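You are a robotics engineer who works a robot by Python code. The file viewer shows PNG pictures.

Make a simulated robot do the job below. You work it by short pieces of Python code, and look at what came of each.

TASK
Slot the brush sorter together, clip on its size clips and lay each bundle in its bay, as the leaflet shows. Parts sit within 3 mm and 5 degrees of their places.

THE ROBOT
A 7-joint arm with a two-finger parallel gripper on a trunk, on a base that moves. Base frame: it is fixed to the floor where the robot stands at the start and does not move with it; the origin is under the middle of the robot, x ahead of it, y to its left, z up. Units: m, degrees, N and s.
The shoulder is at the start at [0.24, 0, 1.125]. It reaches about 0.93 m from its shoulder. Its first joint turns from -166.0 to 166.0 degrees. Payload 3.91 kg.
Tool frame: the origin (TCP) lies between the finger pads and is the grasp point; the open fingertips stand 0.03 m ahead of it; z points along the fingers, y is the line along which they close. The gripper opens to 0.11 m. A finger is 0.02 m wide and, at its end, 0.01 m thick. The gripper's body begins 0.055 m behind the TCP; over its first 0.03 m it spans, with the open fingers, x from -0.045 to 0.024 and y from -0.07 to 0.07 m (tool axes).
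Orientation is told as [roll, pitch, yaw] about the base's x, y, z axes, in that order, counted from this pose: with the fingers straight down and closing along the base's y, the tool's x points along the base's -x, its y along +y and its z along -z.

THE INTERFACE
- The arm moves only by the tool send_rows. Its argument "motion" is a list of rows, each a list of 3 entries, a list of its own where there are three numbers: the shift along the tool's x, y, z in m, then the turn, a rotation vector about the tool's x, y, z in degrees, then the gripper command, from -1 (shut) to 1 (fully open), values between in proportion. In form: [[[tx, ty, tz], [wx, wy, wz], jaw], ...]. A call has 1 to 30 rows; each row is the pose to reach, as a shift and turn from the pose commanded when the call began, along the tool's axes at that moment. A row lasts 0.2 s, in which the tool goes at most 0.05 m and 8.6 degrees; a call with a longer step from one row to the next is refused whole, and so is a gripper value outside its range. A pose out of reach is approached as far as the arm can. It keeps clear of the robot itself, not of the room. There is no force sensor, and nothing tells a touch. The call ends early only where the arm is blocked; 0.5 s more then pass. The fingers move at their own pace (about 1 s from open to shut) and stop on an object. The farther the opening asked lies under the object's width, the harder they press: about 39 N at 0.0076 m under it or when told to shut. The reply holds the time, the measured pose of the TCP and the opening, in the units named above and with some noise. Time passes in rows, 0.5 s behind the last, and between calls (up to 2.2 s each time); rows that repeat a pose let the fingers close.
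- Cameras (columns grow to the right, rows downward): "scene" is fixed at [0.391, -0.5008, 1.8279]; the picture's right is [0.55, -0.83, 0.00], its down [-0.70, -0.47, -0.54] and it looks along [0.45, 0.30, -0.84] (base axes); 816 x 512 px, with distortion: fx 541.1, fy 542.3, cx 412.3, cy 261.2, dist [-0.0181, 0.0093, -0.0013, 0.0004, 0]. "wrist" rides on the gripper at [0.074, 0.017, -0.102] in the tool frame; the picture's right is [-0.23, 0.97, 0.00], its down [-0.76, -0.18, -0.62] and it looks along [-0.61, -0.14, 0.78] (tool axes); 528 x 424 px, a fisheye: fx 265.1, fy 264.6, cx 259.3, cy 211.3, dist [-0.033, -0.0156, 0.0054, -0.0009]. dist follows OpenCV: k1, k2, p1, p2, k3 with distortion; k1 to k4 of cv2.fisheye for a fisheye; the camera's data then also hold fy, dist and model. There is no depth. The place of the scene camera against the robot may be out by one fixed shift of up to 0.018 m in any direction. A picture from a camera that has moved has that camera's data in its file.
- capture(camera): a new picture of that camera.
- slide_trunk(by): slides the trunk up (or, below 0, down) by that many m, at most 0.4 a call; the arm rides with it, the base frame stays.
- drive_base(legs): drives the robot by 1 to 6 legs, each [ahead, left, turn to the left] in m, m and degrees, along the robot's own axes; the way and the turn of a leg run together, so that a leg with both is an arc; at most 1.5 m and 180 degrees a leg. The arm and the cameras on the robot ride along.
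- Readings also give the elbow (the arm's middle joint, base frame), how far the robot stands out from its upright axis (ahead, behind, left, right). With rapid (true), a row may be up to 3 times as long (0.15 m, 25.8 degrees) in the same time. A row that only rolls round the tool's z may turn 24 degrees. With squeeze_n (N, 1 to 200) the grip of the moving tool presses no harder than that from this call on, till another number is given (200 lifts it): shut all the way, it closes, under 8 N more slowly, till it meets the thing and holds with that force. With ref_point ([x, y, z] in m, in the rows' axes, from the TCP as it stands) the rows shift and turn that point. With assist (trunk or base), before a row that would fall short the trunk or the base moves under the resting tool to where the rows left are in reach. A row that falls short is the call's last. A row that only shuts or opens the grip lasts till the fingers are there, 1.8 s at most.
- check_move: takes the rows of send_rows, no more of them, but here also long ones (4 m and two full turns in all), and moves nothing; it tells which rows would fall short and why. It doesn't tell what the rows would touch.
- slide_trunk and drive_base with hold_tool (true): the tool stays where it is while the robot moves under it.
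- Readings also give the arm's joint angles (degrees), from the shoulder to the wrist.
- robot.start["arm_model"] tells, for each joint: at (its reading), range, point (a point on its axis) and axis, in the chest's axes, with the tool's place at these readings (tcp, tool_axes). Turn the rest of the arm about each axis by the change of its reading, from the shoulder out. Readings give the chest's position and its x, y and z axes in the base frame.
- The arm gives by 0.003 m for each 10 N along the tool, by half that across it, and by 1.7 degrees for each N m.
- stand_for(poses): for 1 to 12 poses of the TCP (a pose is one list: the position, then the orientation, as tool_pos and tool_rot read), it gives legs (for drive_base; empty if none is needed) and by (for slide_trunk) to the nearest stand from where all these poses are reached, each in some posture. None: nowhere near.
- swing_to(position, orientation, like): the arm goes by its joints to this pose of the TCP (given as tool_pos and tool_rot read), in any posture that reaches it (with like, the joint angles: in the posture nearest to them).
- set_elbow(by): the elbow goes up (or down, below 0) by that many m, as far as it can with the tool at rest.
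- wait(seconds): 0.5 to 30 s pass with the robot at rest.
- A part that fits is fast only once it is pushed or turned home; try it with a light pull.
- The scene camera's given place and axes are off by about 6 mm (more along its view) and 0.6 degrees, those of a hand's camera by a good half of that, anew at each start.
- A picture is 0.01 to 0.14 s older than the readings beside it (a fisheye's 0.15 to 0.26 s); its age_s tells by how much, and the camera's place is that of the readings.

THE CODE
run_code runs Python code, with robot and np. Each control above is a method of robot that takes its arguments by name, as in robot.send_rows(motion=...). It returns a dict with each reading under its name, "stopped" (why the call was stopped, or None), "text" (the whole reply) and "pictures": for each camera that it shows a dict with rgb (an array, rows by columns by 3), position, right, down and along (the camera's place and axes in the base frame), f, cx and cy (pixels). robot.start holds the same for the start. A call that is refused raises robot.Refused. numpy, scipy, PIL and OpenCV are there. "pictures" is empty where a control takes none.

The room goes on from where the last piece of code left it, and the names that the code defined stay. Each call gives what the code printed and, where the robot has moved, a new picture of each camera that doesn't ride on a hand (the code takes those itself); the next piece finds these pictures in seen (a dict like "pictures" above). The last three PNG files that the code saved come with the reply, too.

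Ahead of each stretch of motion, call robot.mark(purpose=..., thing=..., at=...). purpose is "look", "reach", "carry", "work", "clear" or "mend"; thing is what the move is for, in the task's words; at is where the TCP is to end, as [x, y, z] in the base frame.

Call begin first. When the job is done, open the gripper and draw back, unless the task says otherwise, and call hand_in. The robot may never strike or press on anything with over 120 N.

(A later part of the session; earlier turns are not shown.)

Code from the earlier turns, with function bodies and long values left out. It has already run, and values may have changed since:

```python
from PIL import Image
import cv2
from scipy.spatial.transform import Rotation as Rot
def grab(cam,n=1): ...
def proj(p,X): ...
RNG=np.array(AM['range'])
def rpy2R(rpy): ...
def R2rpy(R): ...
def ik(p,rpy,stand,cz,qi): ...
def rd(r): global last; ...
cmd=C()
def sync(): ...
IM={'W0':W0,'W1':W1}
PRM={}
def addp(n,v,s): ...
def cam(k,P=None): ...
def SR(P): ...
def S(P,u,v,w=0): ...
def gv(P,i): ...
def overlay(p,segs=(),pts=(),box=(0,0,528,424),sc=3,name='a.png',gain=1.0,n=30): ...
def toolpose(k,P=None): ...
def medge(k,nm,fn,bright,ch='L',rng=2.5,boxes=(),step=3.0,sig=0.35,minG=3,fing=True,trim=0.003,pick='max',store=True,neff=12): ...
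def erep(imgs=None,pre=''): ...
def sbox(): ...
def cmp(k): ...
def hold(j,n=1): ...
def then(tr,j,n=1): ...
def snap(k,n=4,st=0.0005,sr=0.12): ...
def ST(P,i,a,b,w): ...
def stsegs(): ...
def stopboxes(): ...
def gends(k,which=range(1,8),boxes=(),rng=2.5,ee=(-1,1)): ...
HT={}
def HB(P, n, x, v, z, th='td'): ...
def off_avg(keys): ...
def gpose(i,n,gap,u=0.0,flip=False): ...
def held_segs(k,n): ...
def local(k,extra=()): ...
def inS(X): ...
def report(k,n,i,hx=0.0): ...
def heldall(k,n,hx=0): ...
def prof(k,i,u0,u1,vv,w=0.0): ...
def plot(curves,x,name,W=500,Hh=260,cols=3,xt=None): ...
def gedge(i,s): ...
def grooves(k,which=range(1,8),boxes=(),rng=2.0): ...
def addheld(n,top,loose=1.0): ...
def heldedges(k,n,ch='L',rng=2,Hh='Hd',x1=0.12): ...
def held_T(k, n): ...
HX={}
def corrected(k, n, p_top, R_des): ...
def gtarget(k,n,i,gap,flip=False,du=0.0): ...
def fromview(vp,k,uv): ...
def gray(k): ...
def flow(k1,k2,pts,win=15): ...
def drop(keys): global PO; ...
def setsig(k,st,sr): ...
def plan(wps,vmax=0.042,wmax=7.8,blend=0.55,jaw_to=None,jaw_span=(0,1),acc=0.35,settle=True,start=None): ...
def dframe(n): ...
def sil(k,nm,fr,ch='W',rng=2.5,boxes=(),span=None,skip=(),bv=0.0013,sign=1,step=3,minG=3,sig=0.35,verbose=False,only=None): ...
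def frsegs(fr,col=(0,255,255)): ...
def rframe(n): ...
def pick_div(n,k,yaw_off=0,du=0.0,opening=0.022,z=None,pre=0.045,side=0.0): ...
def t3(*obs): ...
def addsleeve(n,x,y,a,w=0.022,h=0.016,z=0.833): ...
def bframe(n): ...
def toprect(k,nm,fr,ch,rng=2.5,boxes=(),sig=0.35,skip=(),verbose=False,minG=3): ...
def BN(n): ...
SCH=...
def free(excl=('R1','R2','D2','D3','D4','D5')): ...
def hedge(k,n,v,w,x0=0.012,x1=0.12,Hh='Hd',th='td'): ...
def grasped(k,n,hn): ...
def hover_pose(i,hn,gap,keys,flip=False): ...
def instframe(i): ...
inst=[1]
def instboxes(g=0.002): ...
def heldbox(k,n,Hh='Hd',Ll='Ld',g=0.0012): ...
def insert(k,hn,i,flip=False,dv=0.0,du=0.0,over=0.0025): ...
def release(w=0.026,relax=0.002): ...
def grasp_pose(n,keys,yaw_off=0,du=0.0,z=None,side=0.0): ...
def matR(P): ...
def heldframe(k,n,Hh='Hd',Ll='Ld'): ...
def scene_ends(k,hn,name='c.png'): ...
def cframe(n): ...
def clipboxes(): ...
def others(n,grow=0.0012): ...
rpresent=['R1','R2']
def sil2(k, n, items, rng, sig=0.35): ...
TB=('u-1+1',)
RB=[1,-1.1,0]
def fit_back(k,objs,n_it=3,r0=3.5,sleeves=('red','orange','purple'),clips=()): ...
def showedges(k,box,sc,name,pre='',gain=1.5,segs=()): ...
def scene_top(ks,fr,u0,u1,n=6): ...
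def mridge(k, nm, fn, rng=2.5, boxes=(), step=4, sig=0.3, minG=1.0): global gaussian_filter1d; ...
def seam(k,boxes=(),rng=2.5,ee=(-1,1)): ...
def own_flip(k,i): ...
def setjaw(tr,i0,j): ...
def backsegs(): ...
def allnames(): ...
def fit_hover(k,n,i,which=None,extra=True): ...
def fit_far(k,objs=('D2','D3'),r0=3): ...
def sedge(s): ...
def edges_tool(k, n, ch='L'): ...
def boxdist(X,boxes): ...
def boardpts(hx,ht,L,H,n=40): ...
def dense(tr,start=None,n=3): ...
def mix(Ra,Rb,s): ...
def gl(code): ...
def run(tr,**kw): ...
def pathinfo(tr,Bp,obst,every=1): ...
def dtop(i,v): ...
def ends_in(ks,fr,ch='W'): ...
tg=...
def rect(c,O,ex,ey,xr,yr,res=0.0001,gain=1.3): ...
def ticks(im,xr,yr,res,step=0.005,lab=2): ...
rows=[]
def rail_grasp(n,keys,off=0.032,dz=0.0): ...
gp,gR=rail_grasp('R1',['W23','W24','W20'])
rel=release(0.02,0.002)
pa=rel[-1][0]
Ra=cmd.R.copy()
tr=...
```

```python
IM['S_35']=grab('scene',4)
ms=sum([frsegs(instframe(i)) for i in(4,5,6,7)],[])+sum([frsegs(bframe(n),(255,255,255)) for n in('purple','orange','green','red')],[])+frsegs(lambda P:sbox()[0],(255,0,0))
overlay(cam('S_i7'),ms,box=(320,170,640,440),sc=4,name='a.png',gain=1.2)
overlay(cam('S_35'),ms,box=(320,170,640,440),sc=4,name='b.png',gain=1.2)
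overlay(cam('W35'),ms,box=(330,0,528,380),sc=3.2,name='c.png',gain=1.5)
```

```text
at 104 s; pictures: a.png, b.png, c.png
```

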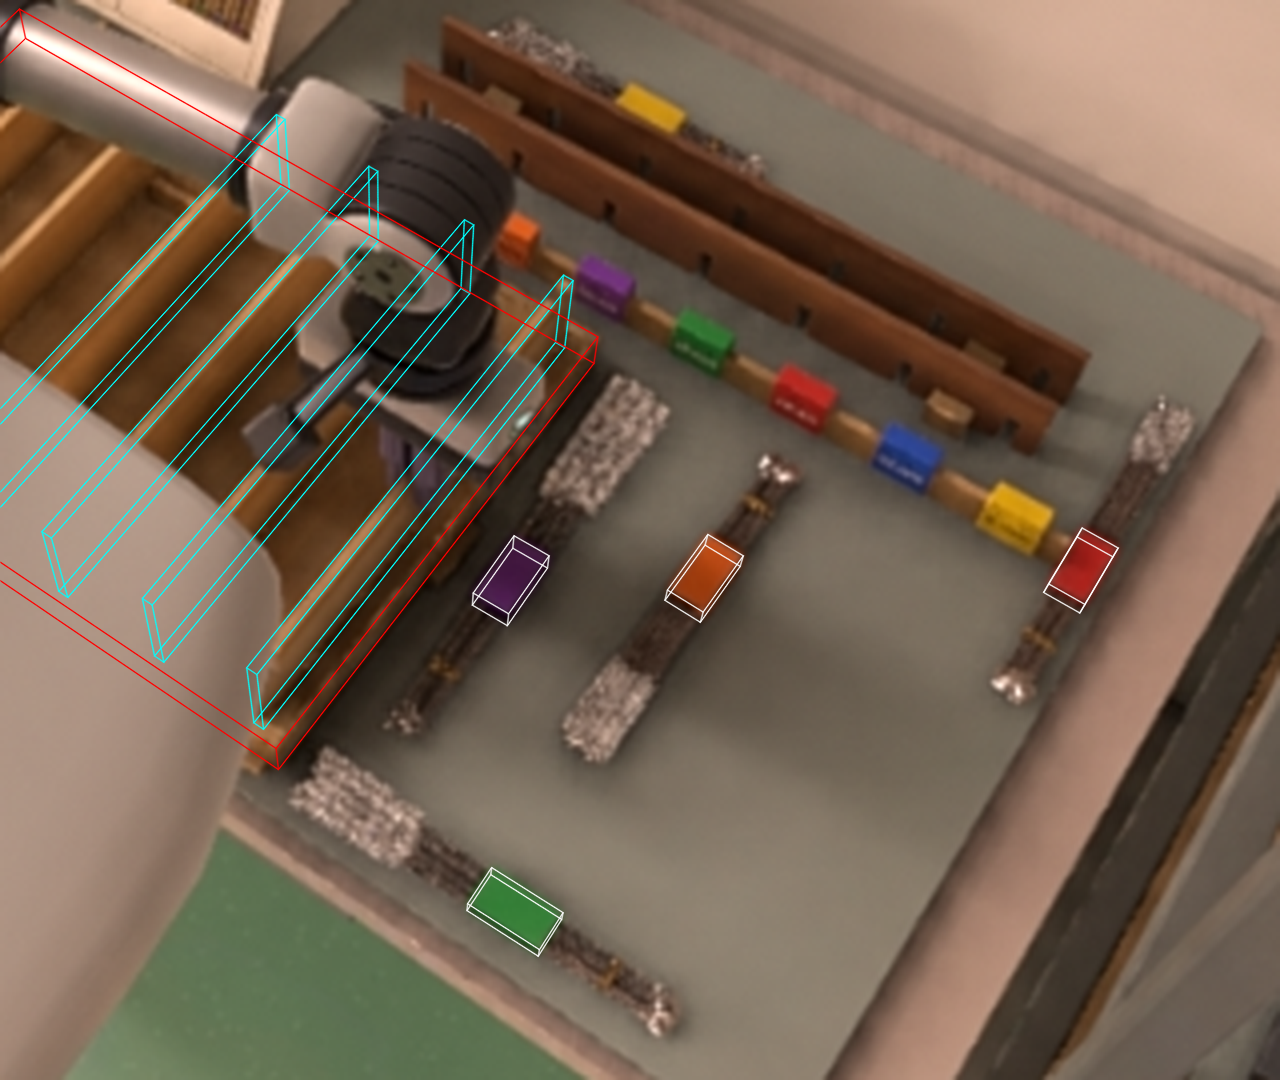

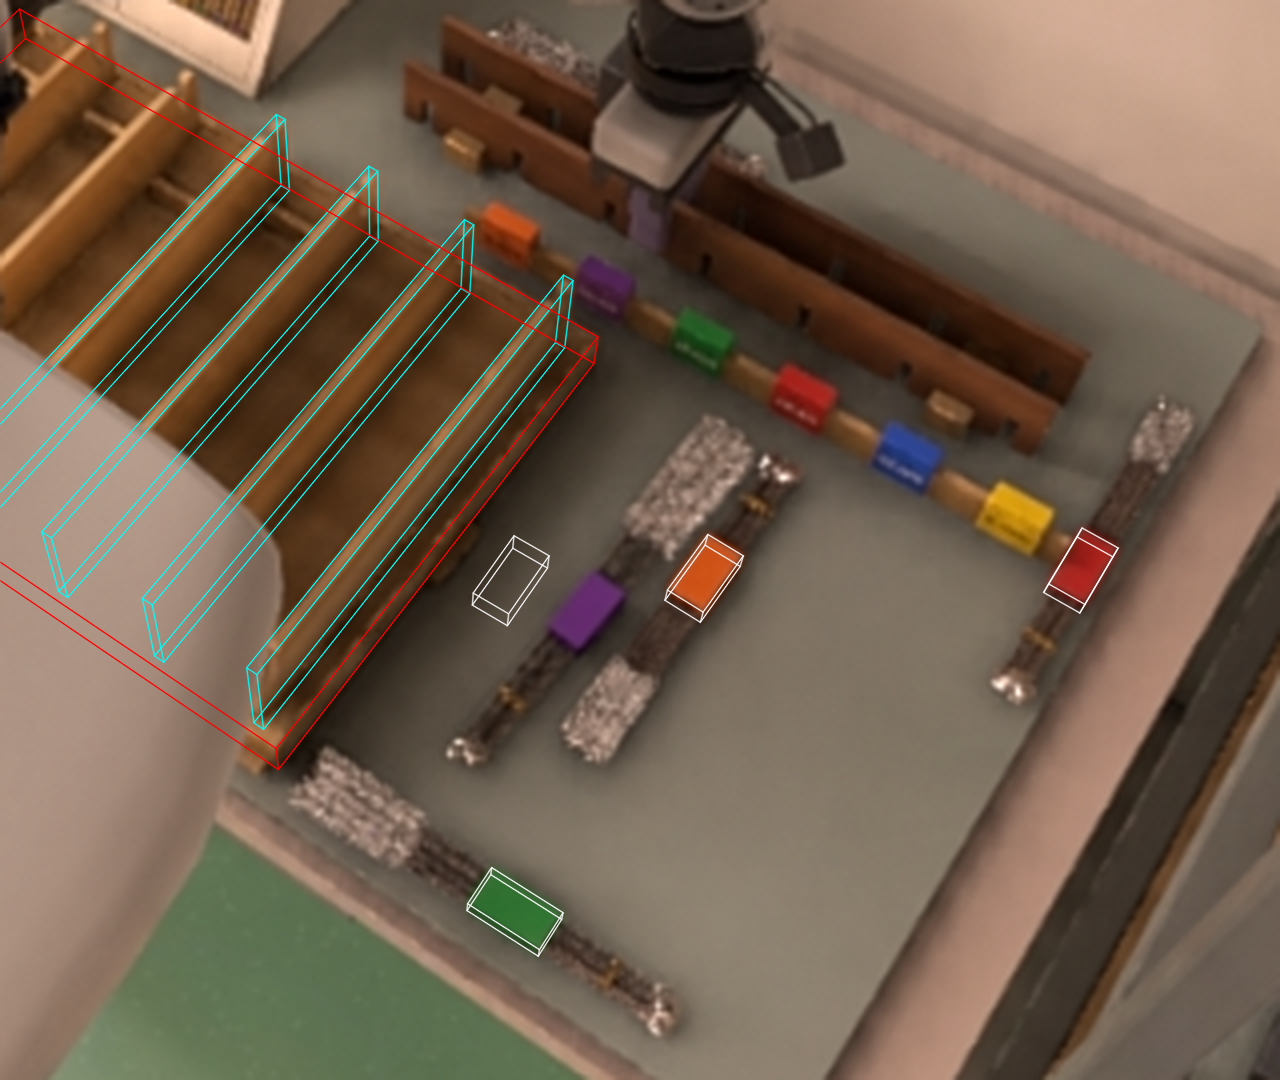

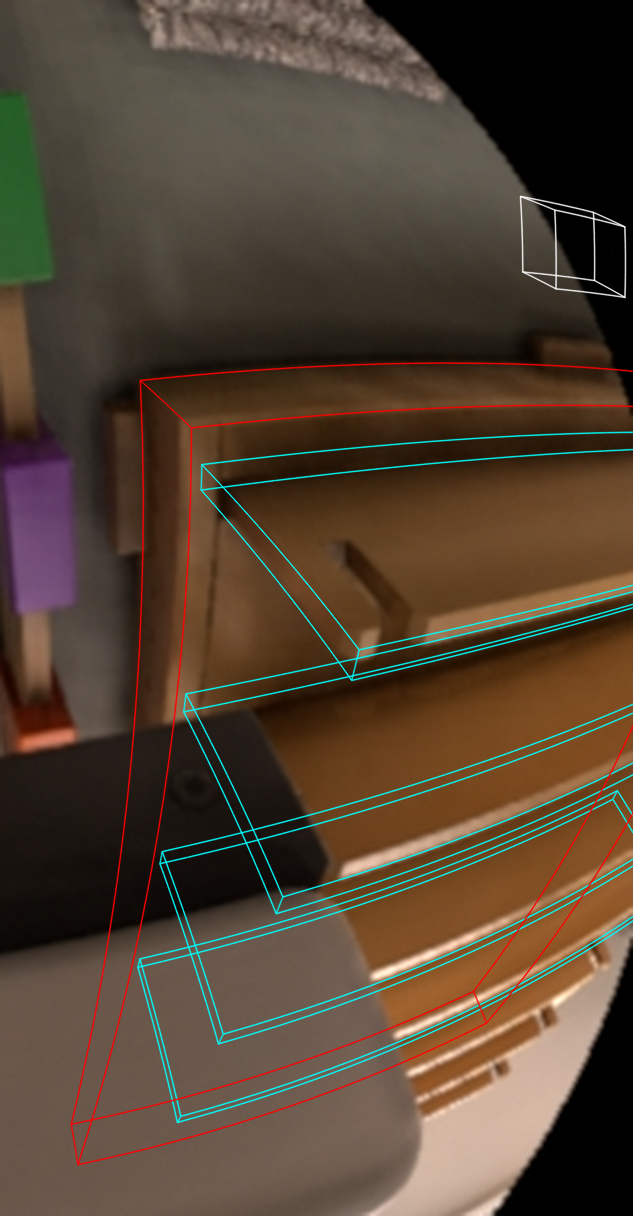

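```python
robot.mark(purpose='reach',thing='front rail',at=[float(x) for x in cmd.p])
run([(cmd.p,cmd.R,-1)])
snap('W36',4,0.001,0.2)
def dline(i,v,u0=-0.11,u1=0.11): return lambda P:(S(P,u0,gv(P,i)+v*(P['td']/2),P['Hd']-0.0133-0.0010),S(P,u1,gv(P,i)+v*(P['td']/2),P['Hd']-0.0133-0.0010))
for k in('W35','W36'):
    setsig(k,0.0015,0.25)
    for r_ in(5,3,2,1.5):
        for n in('green','purple'): toprect(k,'C'+n,cframe(n),SCH[n],r_,sig=0.4)
        sil2(k,'R2',[(TB,RB)],r_)
        if k=='W35': sil2(k,'R1',[(TB,RB)],r_)
        if r_<4:
            seam(k,instboxes(),r_,ee=(1,))
            for i in(6,7):
                for v in(-1,1): medge(k,'dt%d%+d'%(i,v),dline(i,v),SR(PRM)@[0,-v,0],'L',r_,sig=0.8)
        local(k)
    cmp(k); erep([k])
showedges('W36',(0,0,528,424),2.5,'a.png',segs=backsegs()+frsegs(instframe(7)),gain=1.6)
```

```text
t 105.1 stop None pos [1.0851, -0.2204, 0.867] rot [-0.1, 0.1, 88.0] w 0.0056 q [-40.9, 88.0, 96.0, 98.1, 92.9, 84.2, 34.8] base [0.3238, -0.1486, 0.3] chest z 1.1246
   rows 1 err mm [0.1 1.1 0. ] deg [ 0.02  0.22 -0.16]
W35 fit [ 1.0859 -0.2212  0.8674] [ 0.08  0.25 88.07] | read [-1.2 -1.8  0.1] [ 0.14 -0.29  0.04] | cmd [-0.9 -0.4 -0.4] [ 0.36 -0.21  0.1 ]
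W35/Cgreen:tu-1 n33 -0.35±0.16 | W35/Cgreen:tu+1 n33 0.31±0.07 | W35/Cgreen:tv-1 n10 0.09±0.19 | W35/Cgreen:tv+1 n9 -0.13±0.03 | W35/Cpurple:tu-1 n26 -0.66±0.10 | W35/Cpurple:tu+1 n26 0.55±0.12 | W35/Cpurple:tv-1 n9 0.65±0.14 | W35/Cpurple:tv+1 n8 -0.29±0.18 | W35/R2a:u-1+1 n75 -0.12±0.28 | W35/R1a:u-1+1 n79 0.18±0.30 | W35/seam+1 n14 -0.11±0.12 | W35/dt6-1 n24 0.34±0.16 | W35/dt6+1 n25 0.36±0.14 | W35/dt7-1 n14 -0.18±0.09 | W35/dt7+1 n15 0.10±0.08 | 
W36 fit [ 1.0853 -0.2206  0.8658] [ 0.11  0.21 88.01] | read [-0.2  0.2  1.2] [ 0.1  -0.22 -0.01] | cmd [-0.4 -0.9  1.2] [ 0.33 -0.24  0.15]
W36/Cgreen:tu-1 n34 -0.24±0.22 | W36/Cgreen:tu+1 n33 0.42±0.09 | W36/Cgreen:tv-1 n10 -0.04±0.21 | W36/Cgreen:tv+1 n9 -0.15±0.15 | W36/Cpurple:tu-1 n26 -0.60±0.07 | W36/Cpurple:tu+1 n26 0.63±0.22 | W36/Cpurple:tv-1 n9 0.44±0.23 | W36/Cpurple:tv+1 n8 -0.25±0.16 | W36/R2a:u-1+1 n81 -0.04±0.27 | W36/seam+1 n14 -0.09±0.16 | W36/dt6-1 n24 0.16±0.15 | W36/dt6+1 n25 0.21±0.15 | W36/dt7-1 n13 -0.23±0.08 | W36/dt7+1 n15 0.07±0.09 |
at 105 s; pictures: scene, a.png
```

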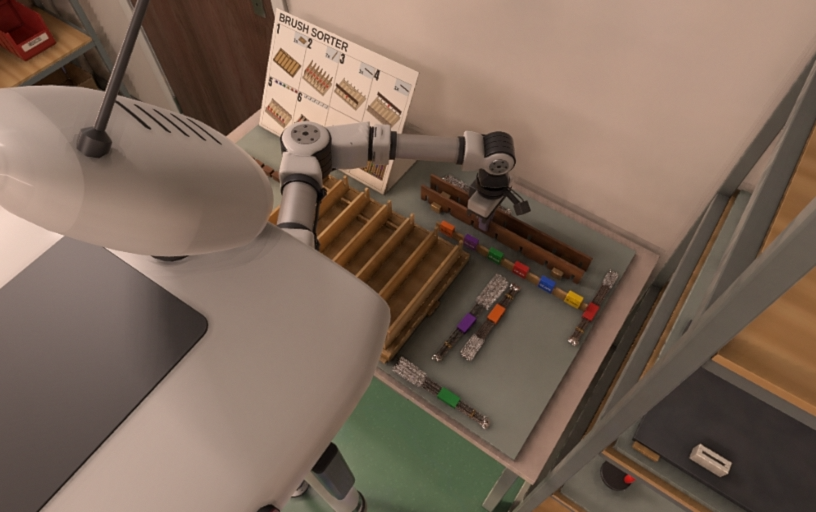

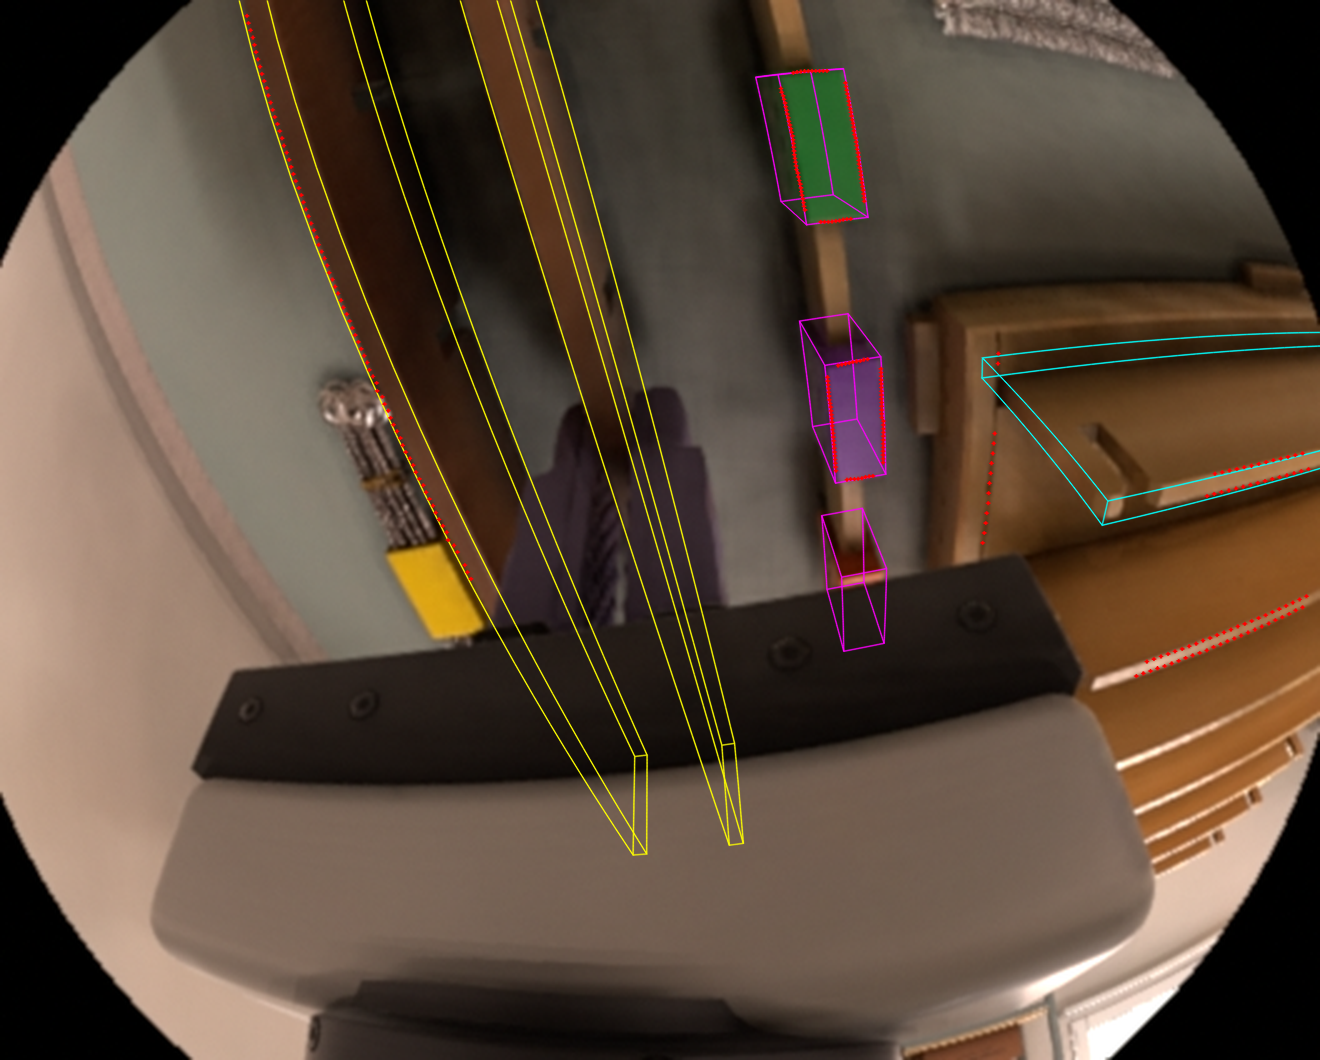

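```python
k='W36'; t_,R_=toolpose(k); c_,Rr,h_=rframe('R1')(PRM)
loc=R_.T@(c_+[0,0,h_[2]]-t_); print(loc, Rot.from_matrix(R_.T@Rr@np.diag([-1,1,-1.])).as_rotvec(degrees=True))
ims=[]
for kk,n,xr in(('S_i7','R1',(-0.22,0.22)),('S0','R1',(-0.22,0.22)),('W31','R2',(-0.22,0.22)),('W27','R2',(-0.22,0.22)),('W36','R1',(-0.22,0.22)),('W36','R2',(-0.22,0.22)),('W29','R1',(-0.22,0.22))):
    c_,Rr,h_=rframe(n)(PRM); c=cam(kk); sv_=np.sign((c['position']-c_)@Rr[:,1])
    yr=(-0.032,0.032); im=rect(c,c_+Rr[:,1]*sv_*h_[1],Rr[:,0],Rr[:,2],xr,yr,0.0003,gain=2.2)
    for i in range(-3,4):
        cx=int(round((i*PRM['P']-xr[0])/0.0003)); cv2.line(im,(cx,20),(cx,90),(0,255,255),1)
    ims.append(im)
Image.fromarray(np.vstack(ims)).save('a.png')
```

```text
[ 0.0324  0.0002 -0.0009] [ 0.1124 -0.2116 -0.1557]
at 105 s; pictures: a.png
```

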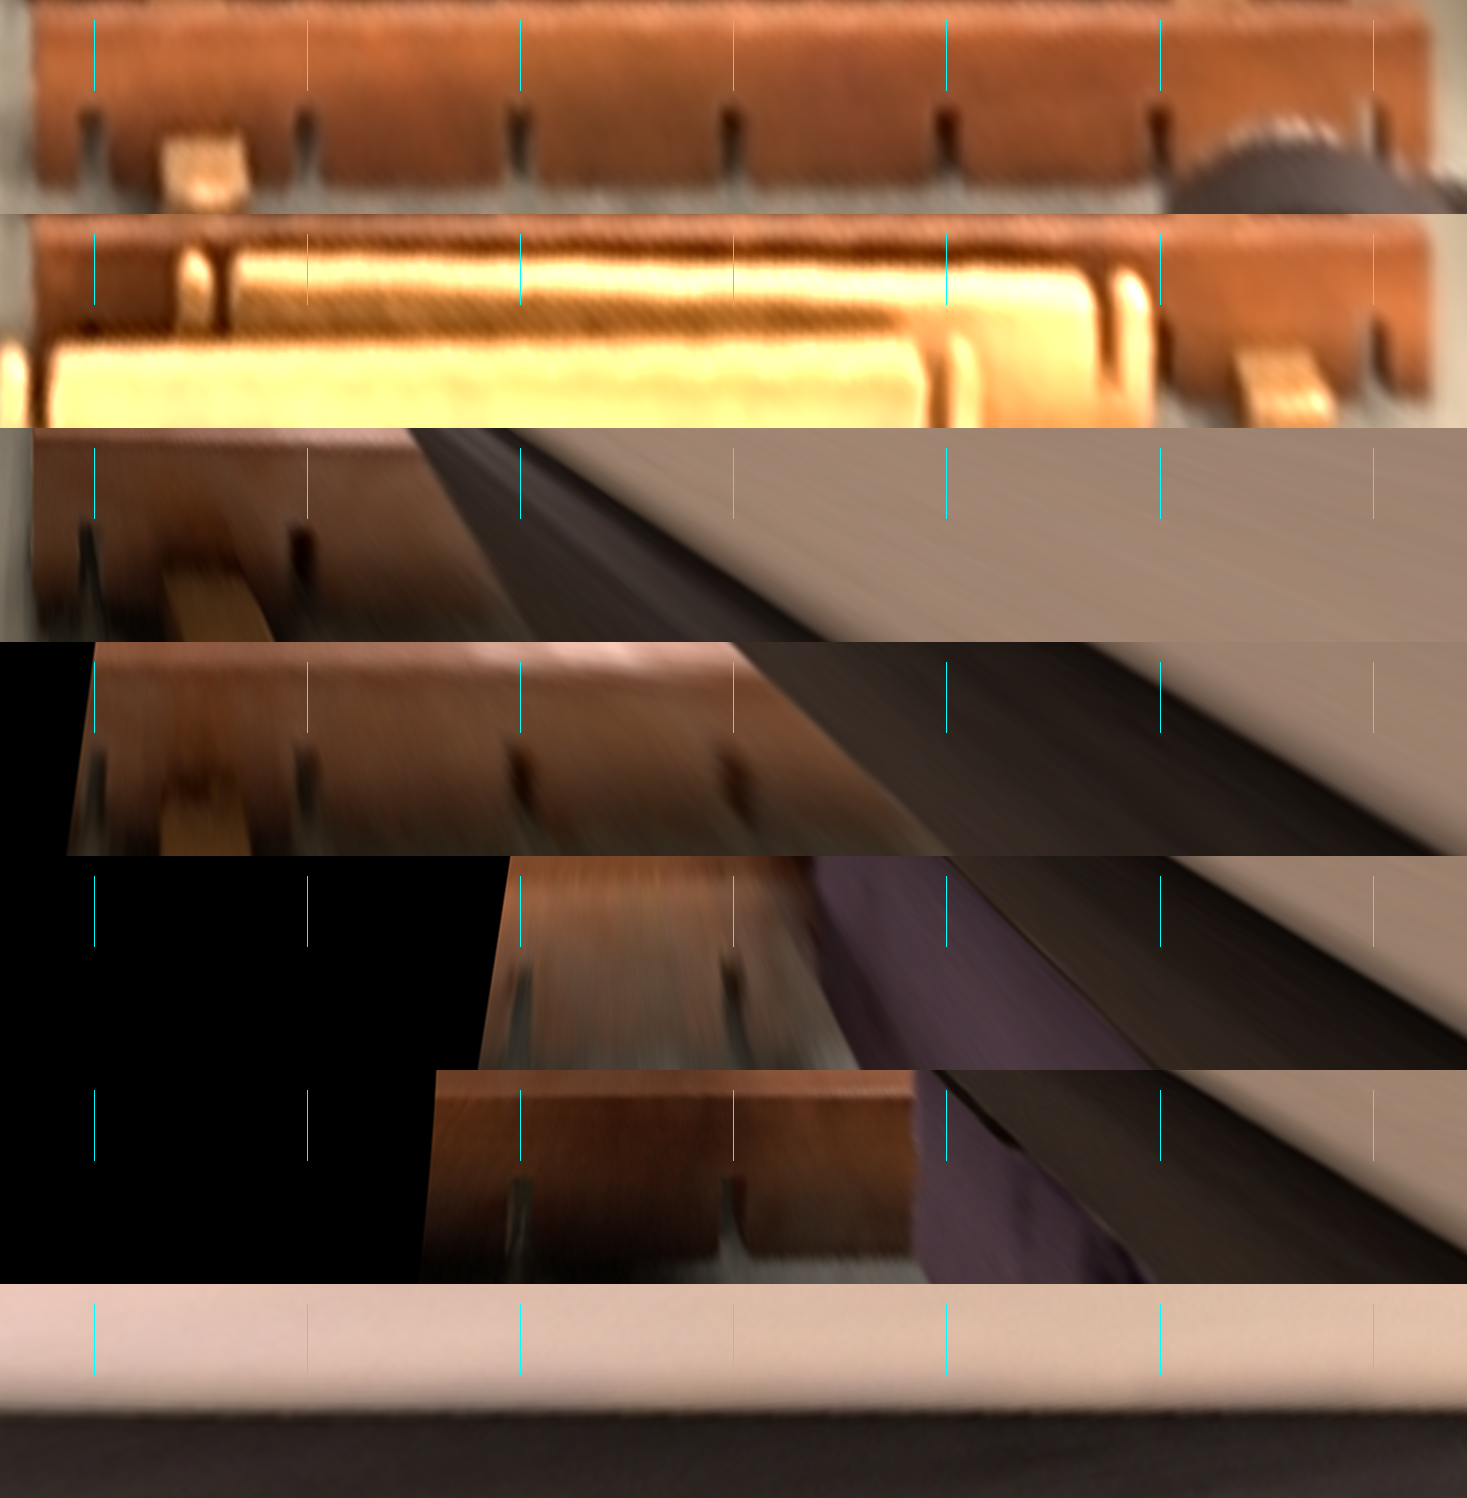

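```python
addheld('HR1',loc[2],0.7); HX['HR1']=loc[0]; rpresent.remove('R1')
def rail_pose(hn,side,gap,dv=0.0):
    # tool pose with the rail's bottom `gap` above the dividers' tops
    R=SR(PRM)@rpy2R([0,0,90]); top=S(PRM,side*PRM['nu'],dv,PRM['Hd']-0.0133+gap+PRM['Hr'])
    return top-R@[HX[hn],0,HT[hn]],R
pF,RF=rail_pose('HR1',-1,0.04); STEP=0.134
pa=cmd.p.copy(); Ra=cmd.R.copy(); pe=pF+[STEP,0.0006,0]
tr=plan([(pa+[0,0,0.035],Ra,0.022),(pa+[-0.01,0,0.105],Ra),(pa+[-0.08,0.05,0.118],RF),(pe,RF)],settle=False)
Bp=boardpts(HX['HR1'],HT['HR1'],PRM['Lr'],PRM['Hr'],60)
pathinfo(tr,Bp,instboxes(0)+[rframe(n)(PRM) for n in rpresent]+clipboxes())
```

```text
[ 1.085 -0.222  0.875] [-0. -0. 88.] j -1.00 min d 0.037 7 umax 0.236 xmin 1.077 y -0.464 -0.044 zmin 0.824
[ 1.085 -0.222  0.891] [-0. -0. 88.] j -1.00 min d 0.037 7 umax 0.236 xmin 1.077 y -0.464 -0.044 zmin 0.84
[ 1.082 -0.221  0.922] [-0. -0. 88.] j -1.00 min d 0.04 7 umax 0.233 xmin 1.074 y -0.464 -0.044 zmin 0.871
[ 1.073 -0.219  0.958] [-0. -0. 88.] j -1.00 min d 0.064 7 umax 0.224 xmin 1.065 y -0.461 -0.041 zmin 0.907
[ 1.049 -0.203  0.976] [-0. -0. 88.] j -1.00 min d 0.067 3 umax 0.199 xmin 1.041 y -0.445 -0.025 zmin 0.926
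[ 1.016 -0.178  0.982] [ 0. -0. 88.] j -1.00 min d 0.046 6 umax 0.166 xmin 1.008 y -0.421 -0.0 zmin 0.932
[ 0.988 -0.148  0.985] [ 0. -0. 88.] j -1.00 min d 0.041 6 umax 0.136 xmin 0.98 y -0.391 0.03 zmin 0.935
[ 0.963 -0.115  0.985] [ 0. -0. 88.] j -1.00 min d 0.041 6 umax 0.11 xmin 0.955 y -0.357 0.063 zmin 0.935
[ 0.939 -0.081  0.985] [ 0. -0. 88.] j -1.00 min d 0.041 6 umax 0.085 xmin 0.93 y -0.323 0.097 zmin 0.935
[ 0.914 -0.047  0.985] [ 0. -0. 88.] j -1.00 min d 0.04 1 umax 0.059 xmin 0.906 y -0.29 0.13 zmin 0.935
[ 0.889 -0.013  0.985] [ 0. -0. 88.] j -1.00 min d 0.04 1 umax 0.033 xmin 0.881 y -0.256 0.164 zmin 0.935
[0.872 0.01  0.985] [ 0. -0. 88.] j -1.00 min d 0.04 1 umax 0.015 xmin 0.864 y -0.232 0.188 zmin 0.934
[0.863 0.022 0.985] [ 0. -0. 88.] j -1.00 min d 0.04 1 umax 0.006 xmin 0.855 y -0.221 0.2 zmin 0.934
at 105 s; pictures: none, as the robot has not moved
```

```python
robot.mark(purpose='carry',thing='front rail',at=[float(x) for x in pF])
run(tr)
b0=np.array(last['robot x, y, heading']); r=rd(robot.drive_base(legs=[[-STEP,0,0]])); print(r['text']); sync()
snap('W37',4,0.003,0.4)
k='W37'
overlay(cam(k),frsegs(heldframe(k,'HR1','Hr','Lr'),(255,255,0))+sum([frsegs(instframe(i)) for i in range(1,8)],[]),sc=2.5,name='a.png',gain=1.3)
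```

```text
t 108.2 stop None pos [0.8627, 0.0224, 0.984] rot [0.2, 0.0, 88.1] w 0.0054 q [-96.5, 92.6, 79.6, 133.3, 80.9, 95.9, 54.6] base [0.3238, -0.1486, 0.2] chest z 1.1249
   rows 13 err mm [-0.5  0.4 -0.6] deg [0.14 0.03 0.02]
t 109.8 stop None pos [0.7291, 0.0235, 0.9848] rot [0.2, -0.1, 88.3] w 0.0054 q [-96.4, 92.6, 79.6, 133.3, 80.9, 95.9, 54.5] base [0.1957, -0.1513, 0.4] chest z 1.1246
t: 109.8
tool_pos: [0.7291, 0.0235, 0.9848]
tool_rot: [0.2, -0.1, 88.3]
width: 0.0054
joint angles: [-96.4, 92.6, 79.6, 133.3, 80.9, 95.9, 54.5]
elbow: [0.4241, 0.2109, 1.1471]
trunk travel left (down, up): [-0.64, 0.042]
robot x, y, heading: [0.1957, -0.1513, 0.4]
stands out: [0.595, 0.34, 0.43, 0.34]
chest position: [0.3313, -0.1497, 1.1246]
chest axes: [[1.0, 0.0062, 0.0003], [-0.0062, 1.0, 0.0], [-0.0003, 0.0, 1.0]]
at 110 s; pictures: scene, a.png
```

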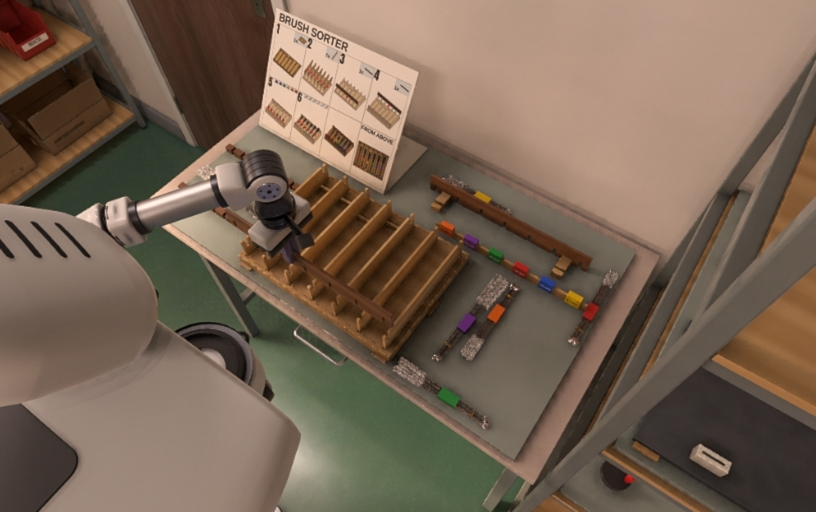

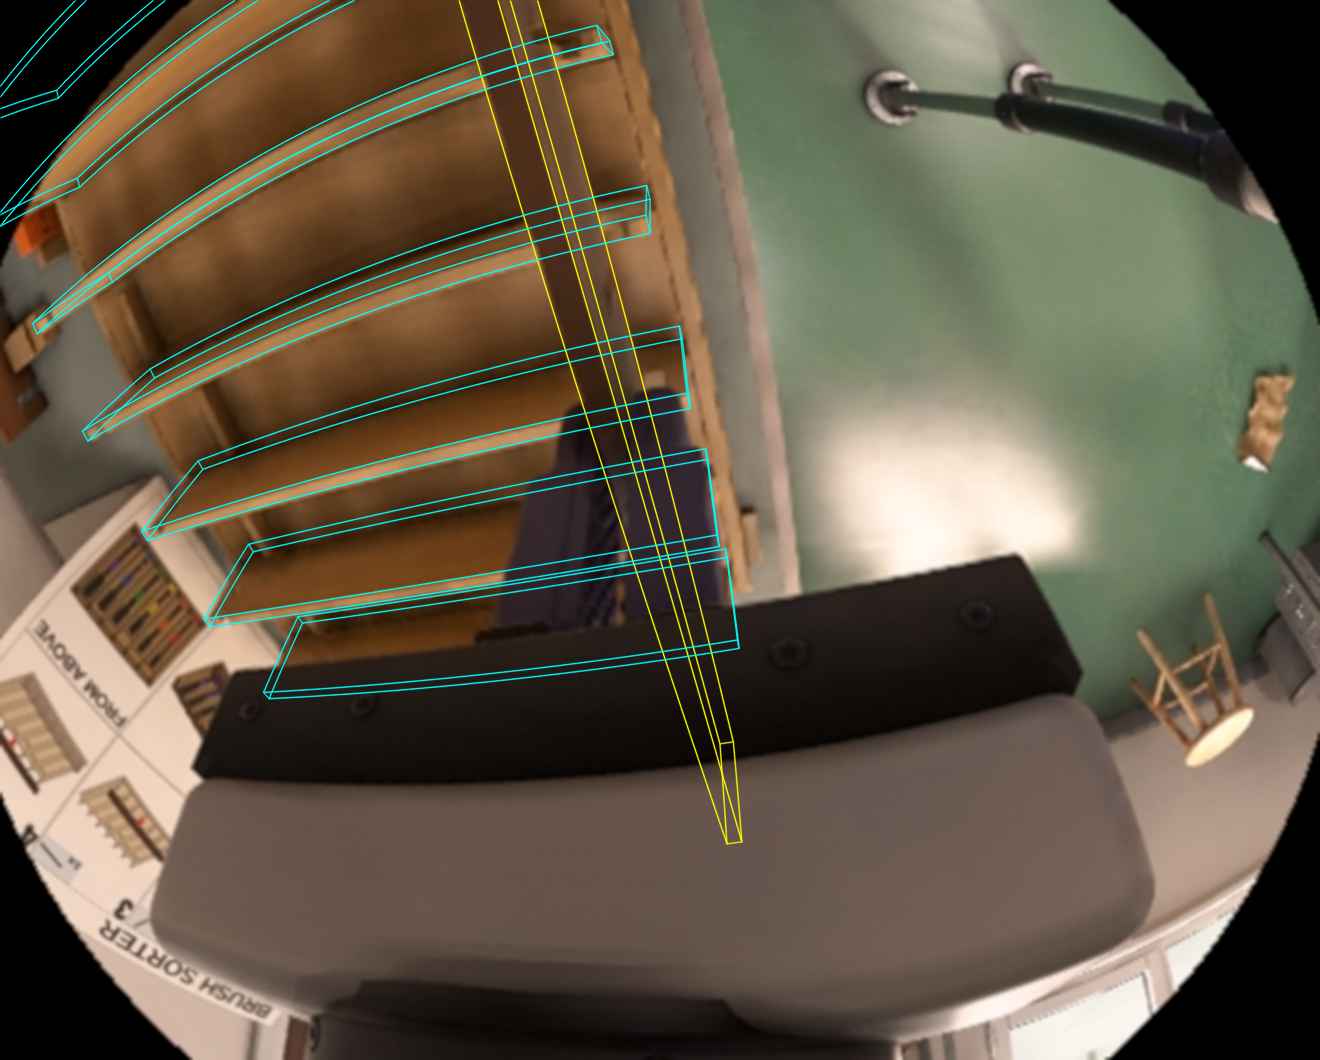

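```python
DTOP=lambda P:P['Hd']-0.0133
def dend(i,e): # top end edge of a seated divider (short line along v)
    return lambda P:(S(P,e*(P['Ld']/2-0.0006),gv(P,i)-0.0025,DTOP(P)-0.0006),S(P,e*(P['Ld']/2-0.0006),gv(P,i)+0.0025,DTOP(P)-0.0006))
def railbox(k,n,g=0.001):
    c,R,h=heldframe(k,n,'Hr','Lr')(PRM); return (c,R,h+g)
def redges(k,n,ch,rng=2,x1=0.12):
    t,R=toolpose(k)
    return medge(k,'Htb',hedge(k,n,-1,1,x1=x1,Hh='Hr',th='tr'),R@[0,1,0],ch,rng),medge(k,'Hbf',hedge(k,n,1,0,x1=x1,Hh='Hr',th='tr'),R@[0,-1,0],ch,rng)
def fit_sorter(k,bx=(),rs=(4,2.5,1.5),divs=range(1,8),extra=(),hook=None):
    bx=list(bx)
    for r_ in rs:
        for i in divs:
            ob=[(c,R,h+0.0005) for c,R,h in [instframe(j)(PRM) for j in inst if j!=i]]
            for v in(-1,1): medge(k,'dt%d%+d'%(i,v),dline(i,v,-0.118,0.118),SR(PRM)@[0,-v,0],'L',r_,bx+ob,sig=0.6)
        seam(k,bx+instboxes(0.001),r_)
        if hook: hook(k,r_)
        local(k,extra)
    cmp(k); erep([k])
k='W37'; fit_sorter(k,[railbox(k,'HR1')])
showedges(k,(0,0,330,280),4,'a.png',gain=1.4,segs=stsegs()+[dend(i,e)(PRM) for i in range(1,8) for e in(-1,1)])
IM['S_37']=grab('scene',6)
overlay(cam('S_37'),frsegs(heldframe(k,'HR1','Hr','Lr'),(255,255,0))+sum([frsegs(instframe(i)) for i in range(1,8)],[]),box=(170,140,480,380),sc=4.5,name='b.png',gain=1.3)
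```

```text
W37 fit [0.7318 0.0223 0.9863] [ 1.04 -0.06 88.4 ] | read [-2.7  1.2 -1.5] [ 0.01 -0.84 -0.11] | cmd [-2.7  1.2 -1.5] [ 0.01 -0.84 -0.11]
W37/dt2-1 n33 0.10±0.26 | W37/dt2+1 n29 0.11±0.31 | W37/dt3-1 n52 -0.00±0.22 | W37/dt3+1 n46 0.01±0.26 | W37/dt4-1 n62 0.09±0.06 | W37/dt4+1 n62 0.19±0.10 | W37/dt5-1 n66 0.49±0.31 | W37/dt5+1 n41 -0.56±0.46 | W37/dt6+1 n8 -1.65±0.33 | W37/seam-1 n29 -0.05±0.29 | W37/seam+1 n28 0.14±0.24 |
at 110 s; pictures: a.png, b.png
```

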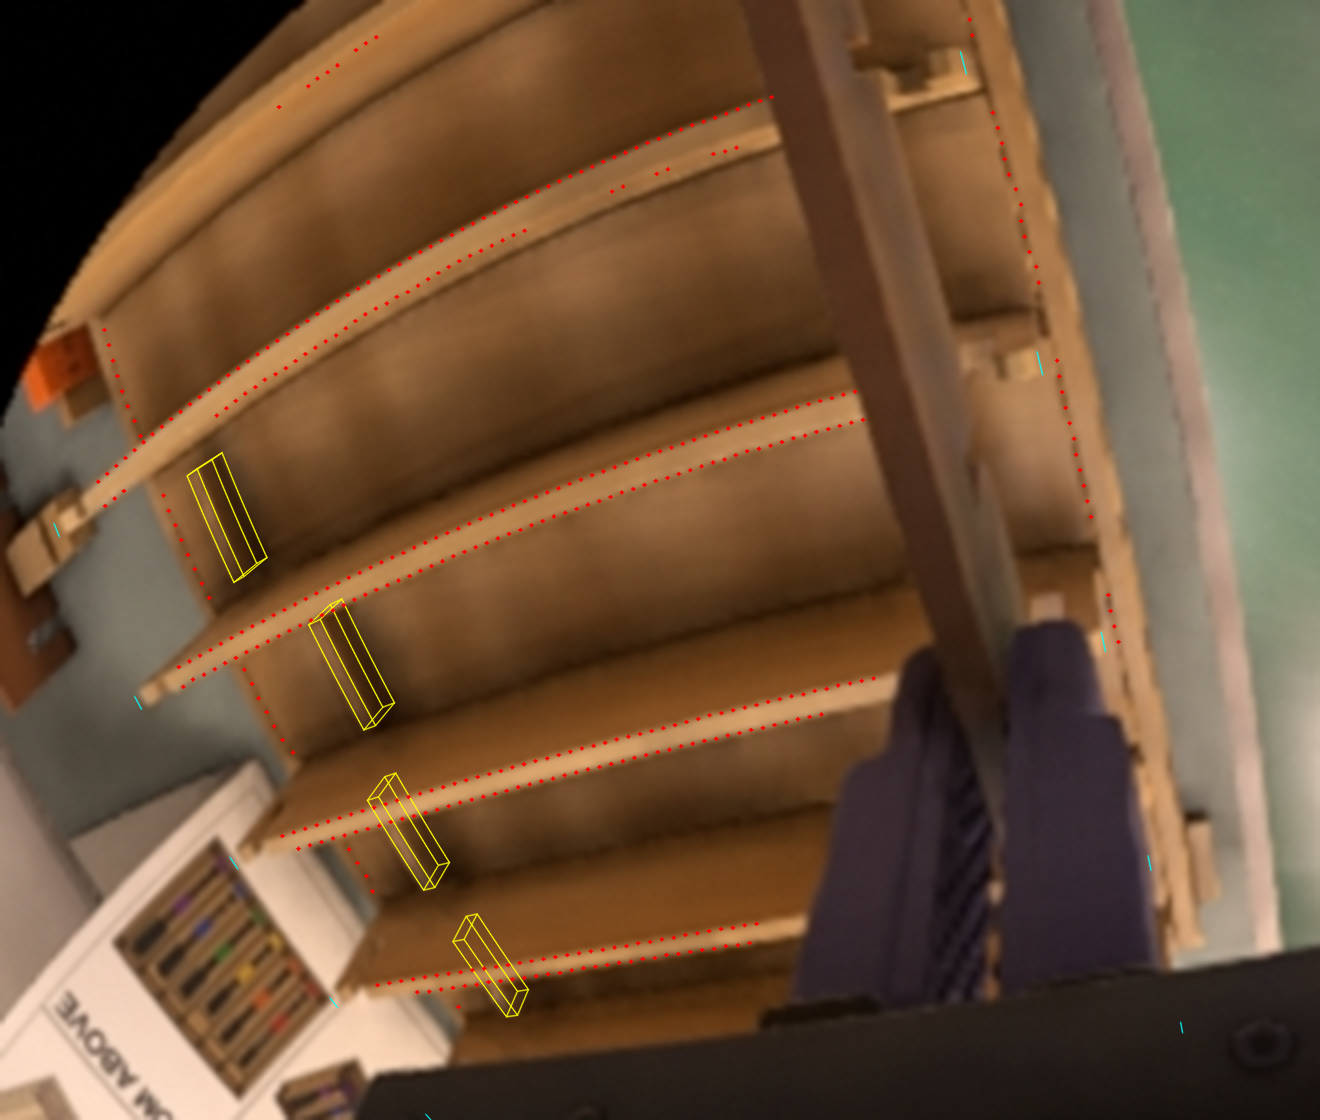

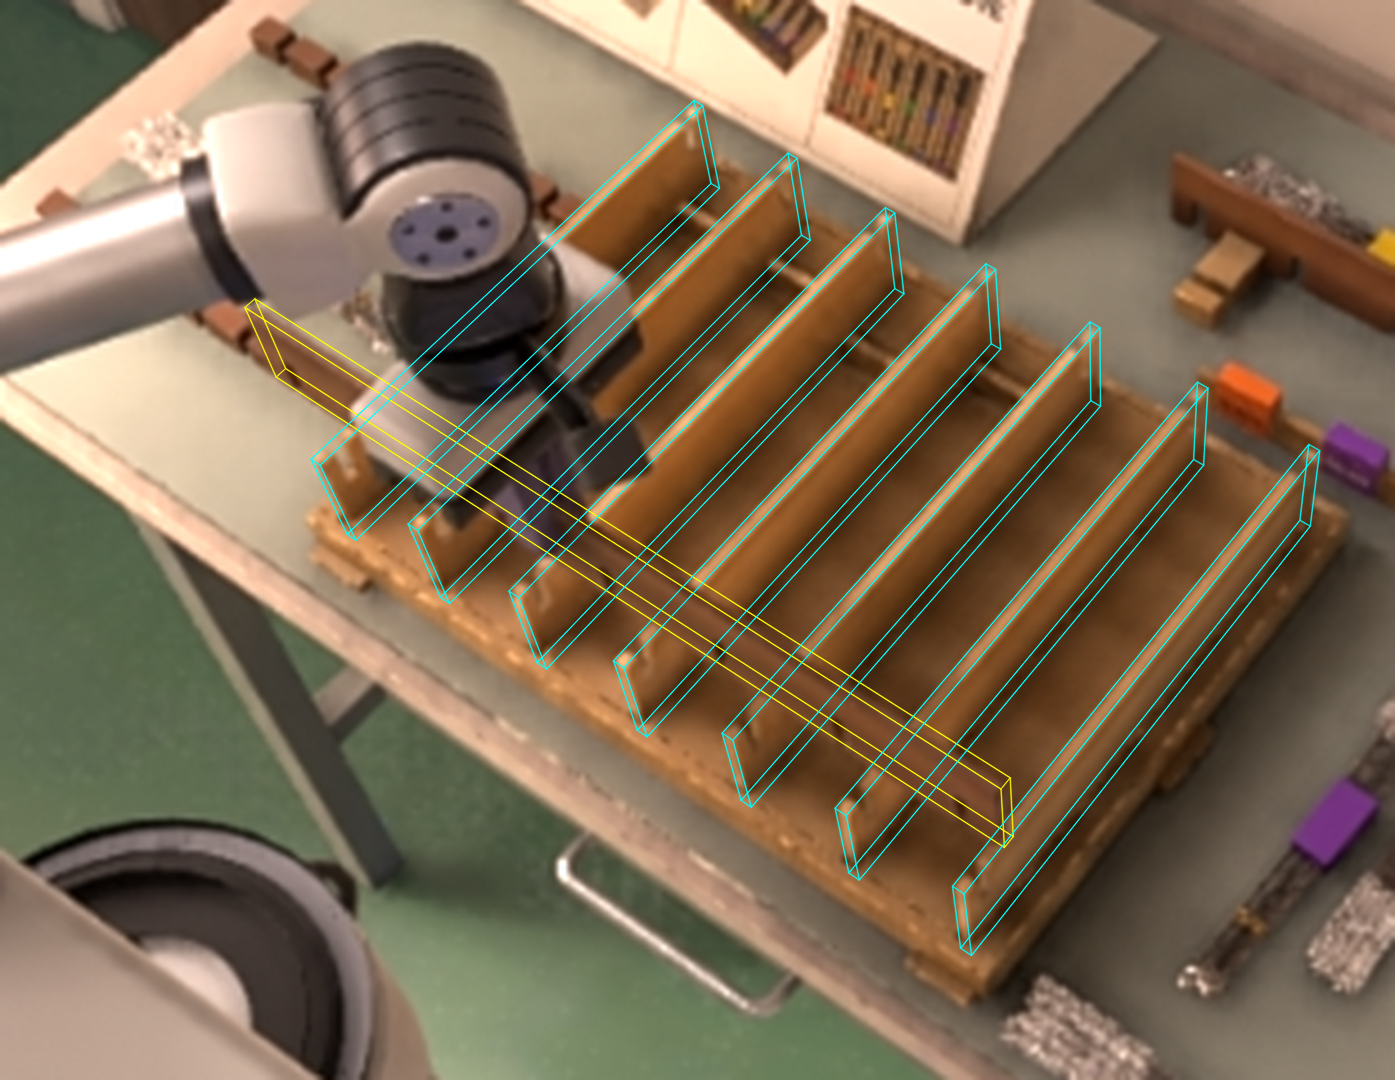

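```python
drop(['W37'])
pF,RF=rail_pose('HR1',-1,0.004)
pF=pF+[-0.0008,0,0]
robot.mark(purpose='carry',thing='front rail',at=[float(x) for x in pF])
run(plan([(pF,RF,0.02)]))
snap('W38',6,0.002,0.25); k='W38'
fit_sorter(k,[railbox(k,'HR1')])
showedges(k,(0,0,330,280),4,'a.png',gain=1.4,segs=stsegs()+[dend(i,e)(PRM) for i in range(1,8) for e in(-1,1)])
IM['S_38']=grab('scene',6)
overlay(cam('S_38'),frsegs(heldframe(k,'HR1','Hr','Lr'),(255,255,0)),box=(210,190,420,370),sc=6.5,name='b.png',gain=1.3)
```

```text
t 111.2 stop None pos [0.7294, 0.0207, 0.9473] rot [0.2, -0.1, 88.2] w 0.0054 q [-96.6, 90.4, 85.1, 134.4, 86.2, 93.4, 54.1] base [0.1952, -0.1513, 0.4] chest z 1.1246
   rows 6 err mm [ 1.  -0.7 -1.3] deg [ 0.14 -0.07  0.12]
W38 fit [0.7291 0.0205 0.9501] [ 0.69 -0.17 88.39] | read [ 0.3  0.2 -2.8] [-0.09 -0.49 -0.19] | cmd [-0.7  0.9 -1.5] [-0.16 -0.62 -0.31]
W38/dt2-1 n2 0.58±0.06 | W38/dt3-1 n50 0.08±0.19 | W38/dt3+1 n44 0.05±0.23 | W38/dt4-1 n66 0.08±0.09 | W38/dt4+1 n64 0.21±0.17 | W38/dt5-1 n67 0.22±0.25 | W38/dt5+1 n26 -1.22±0.52 | W38/seam-1 n27 -0.02±0.24 | W38/seam+1 n20 0.12±0.34 |
at 111 s; pictures: scene, a.png, b.png
```

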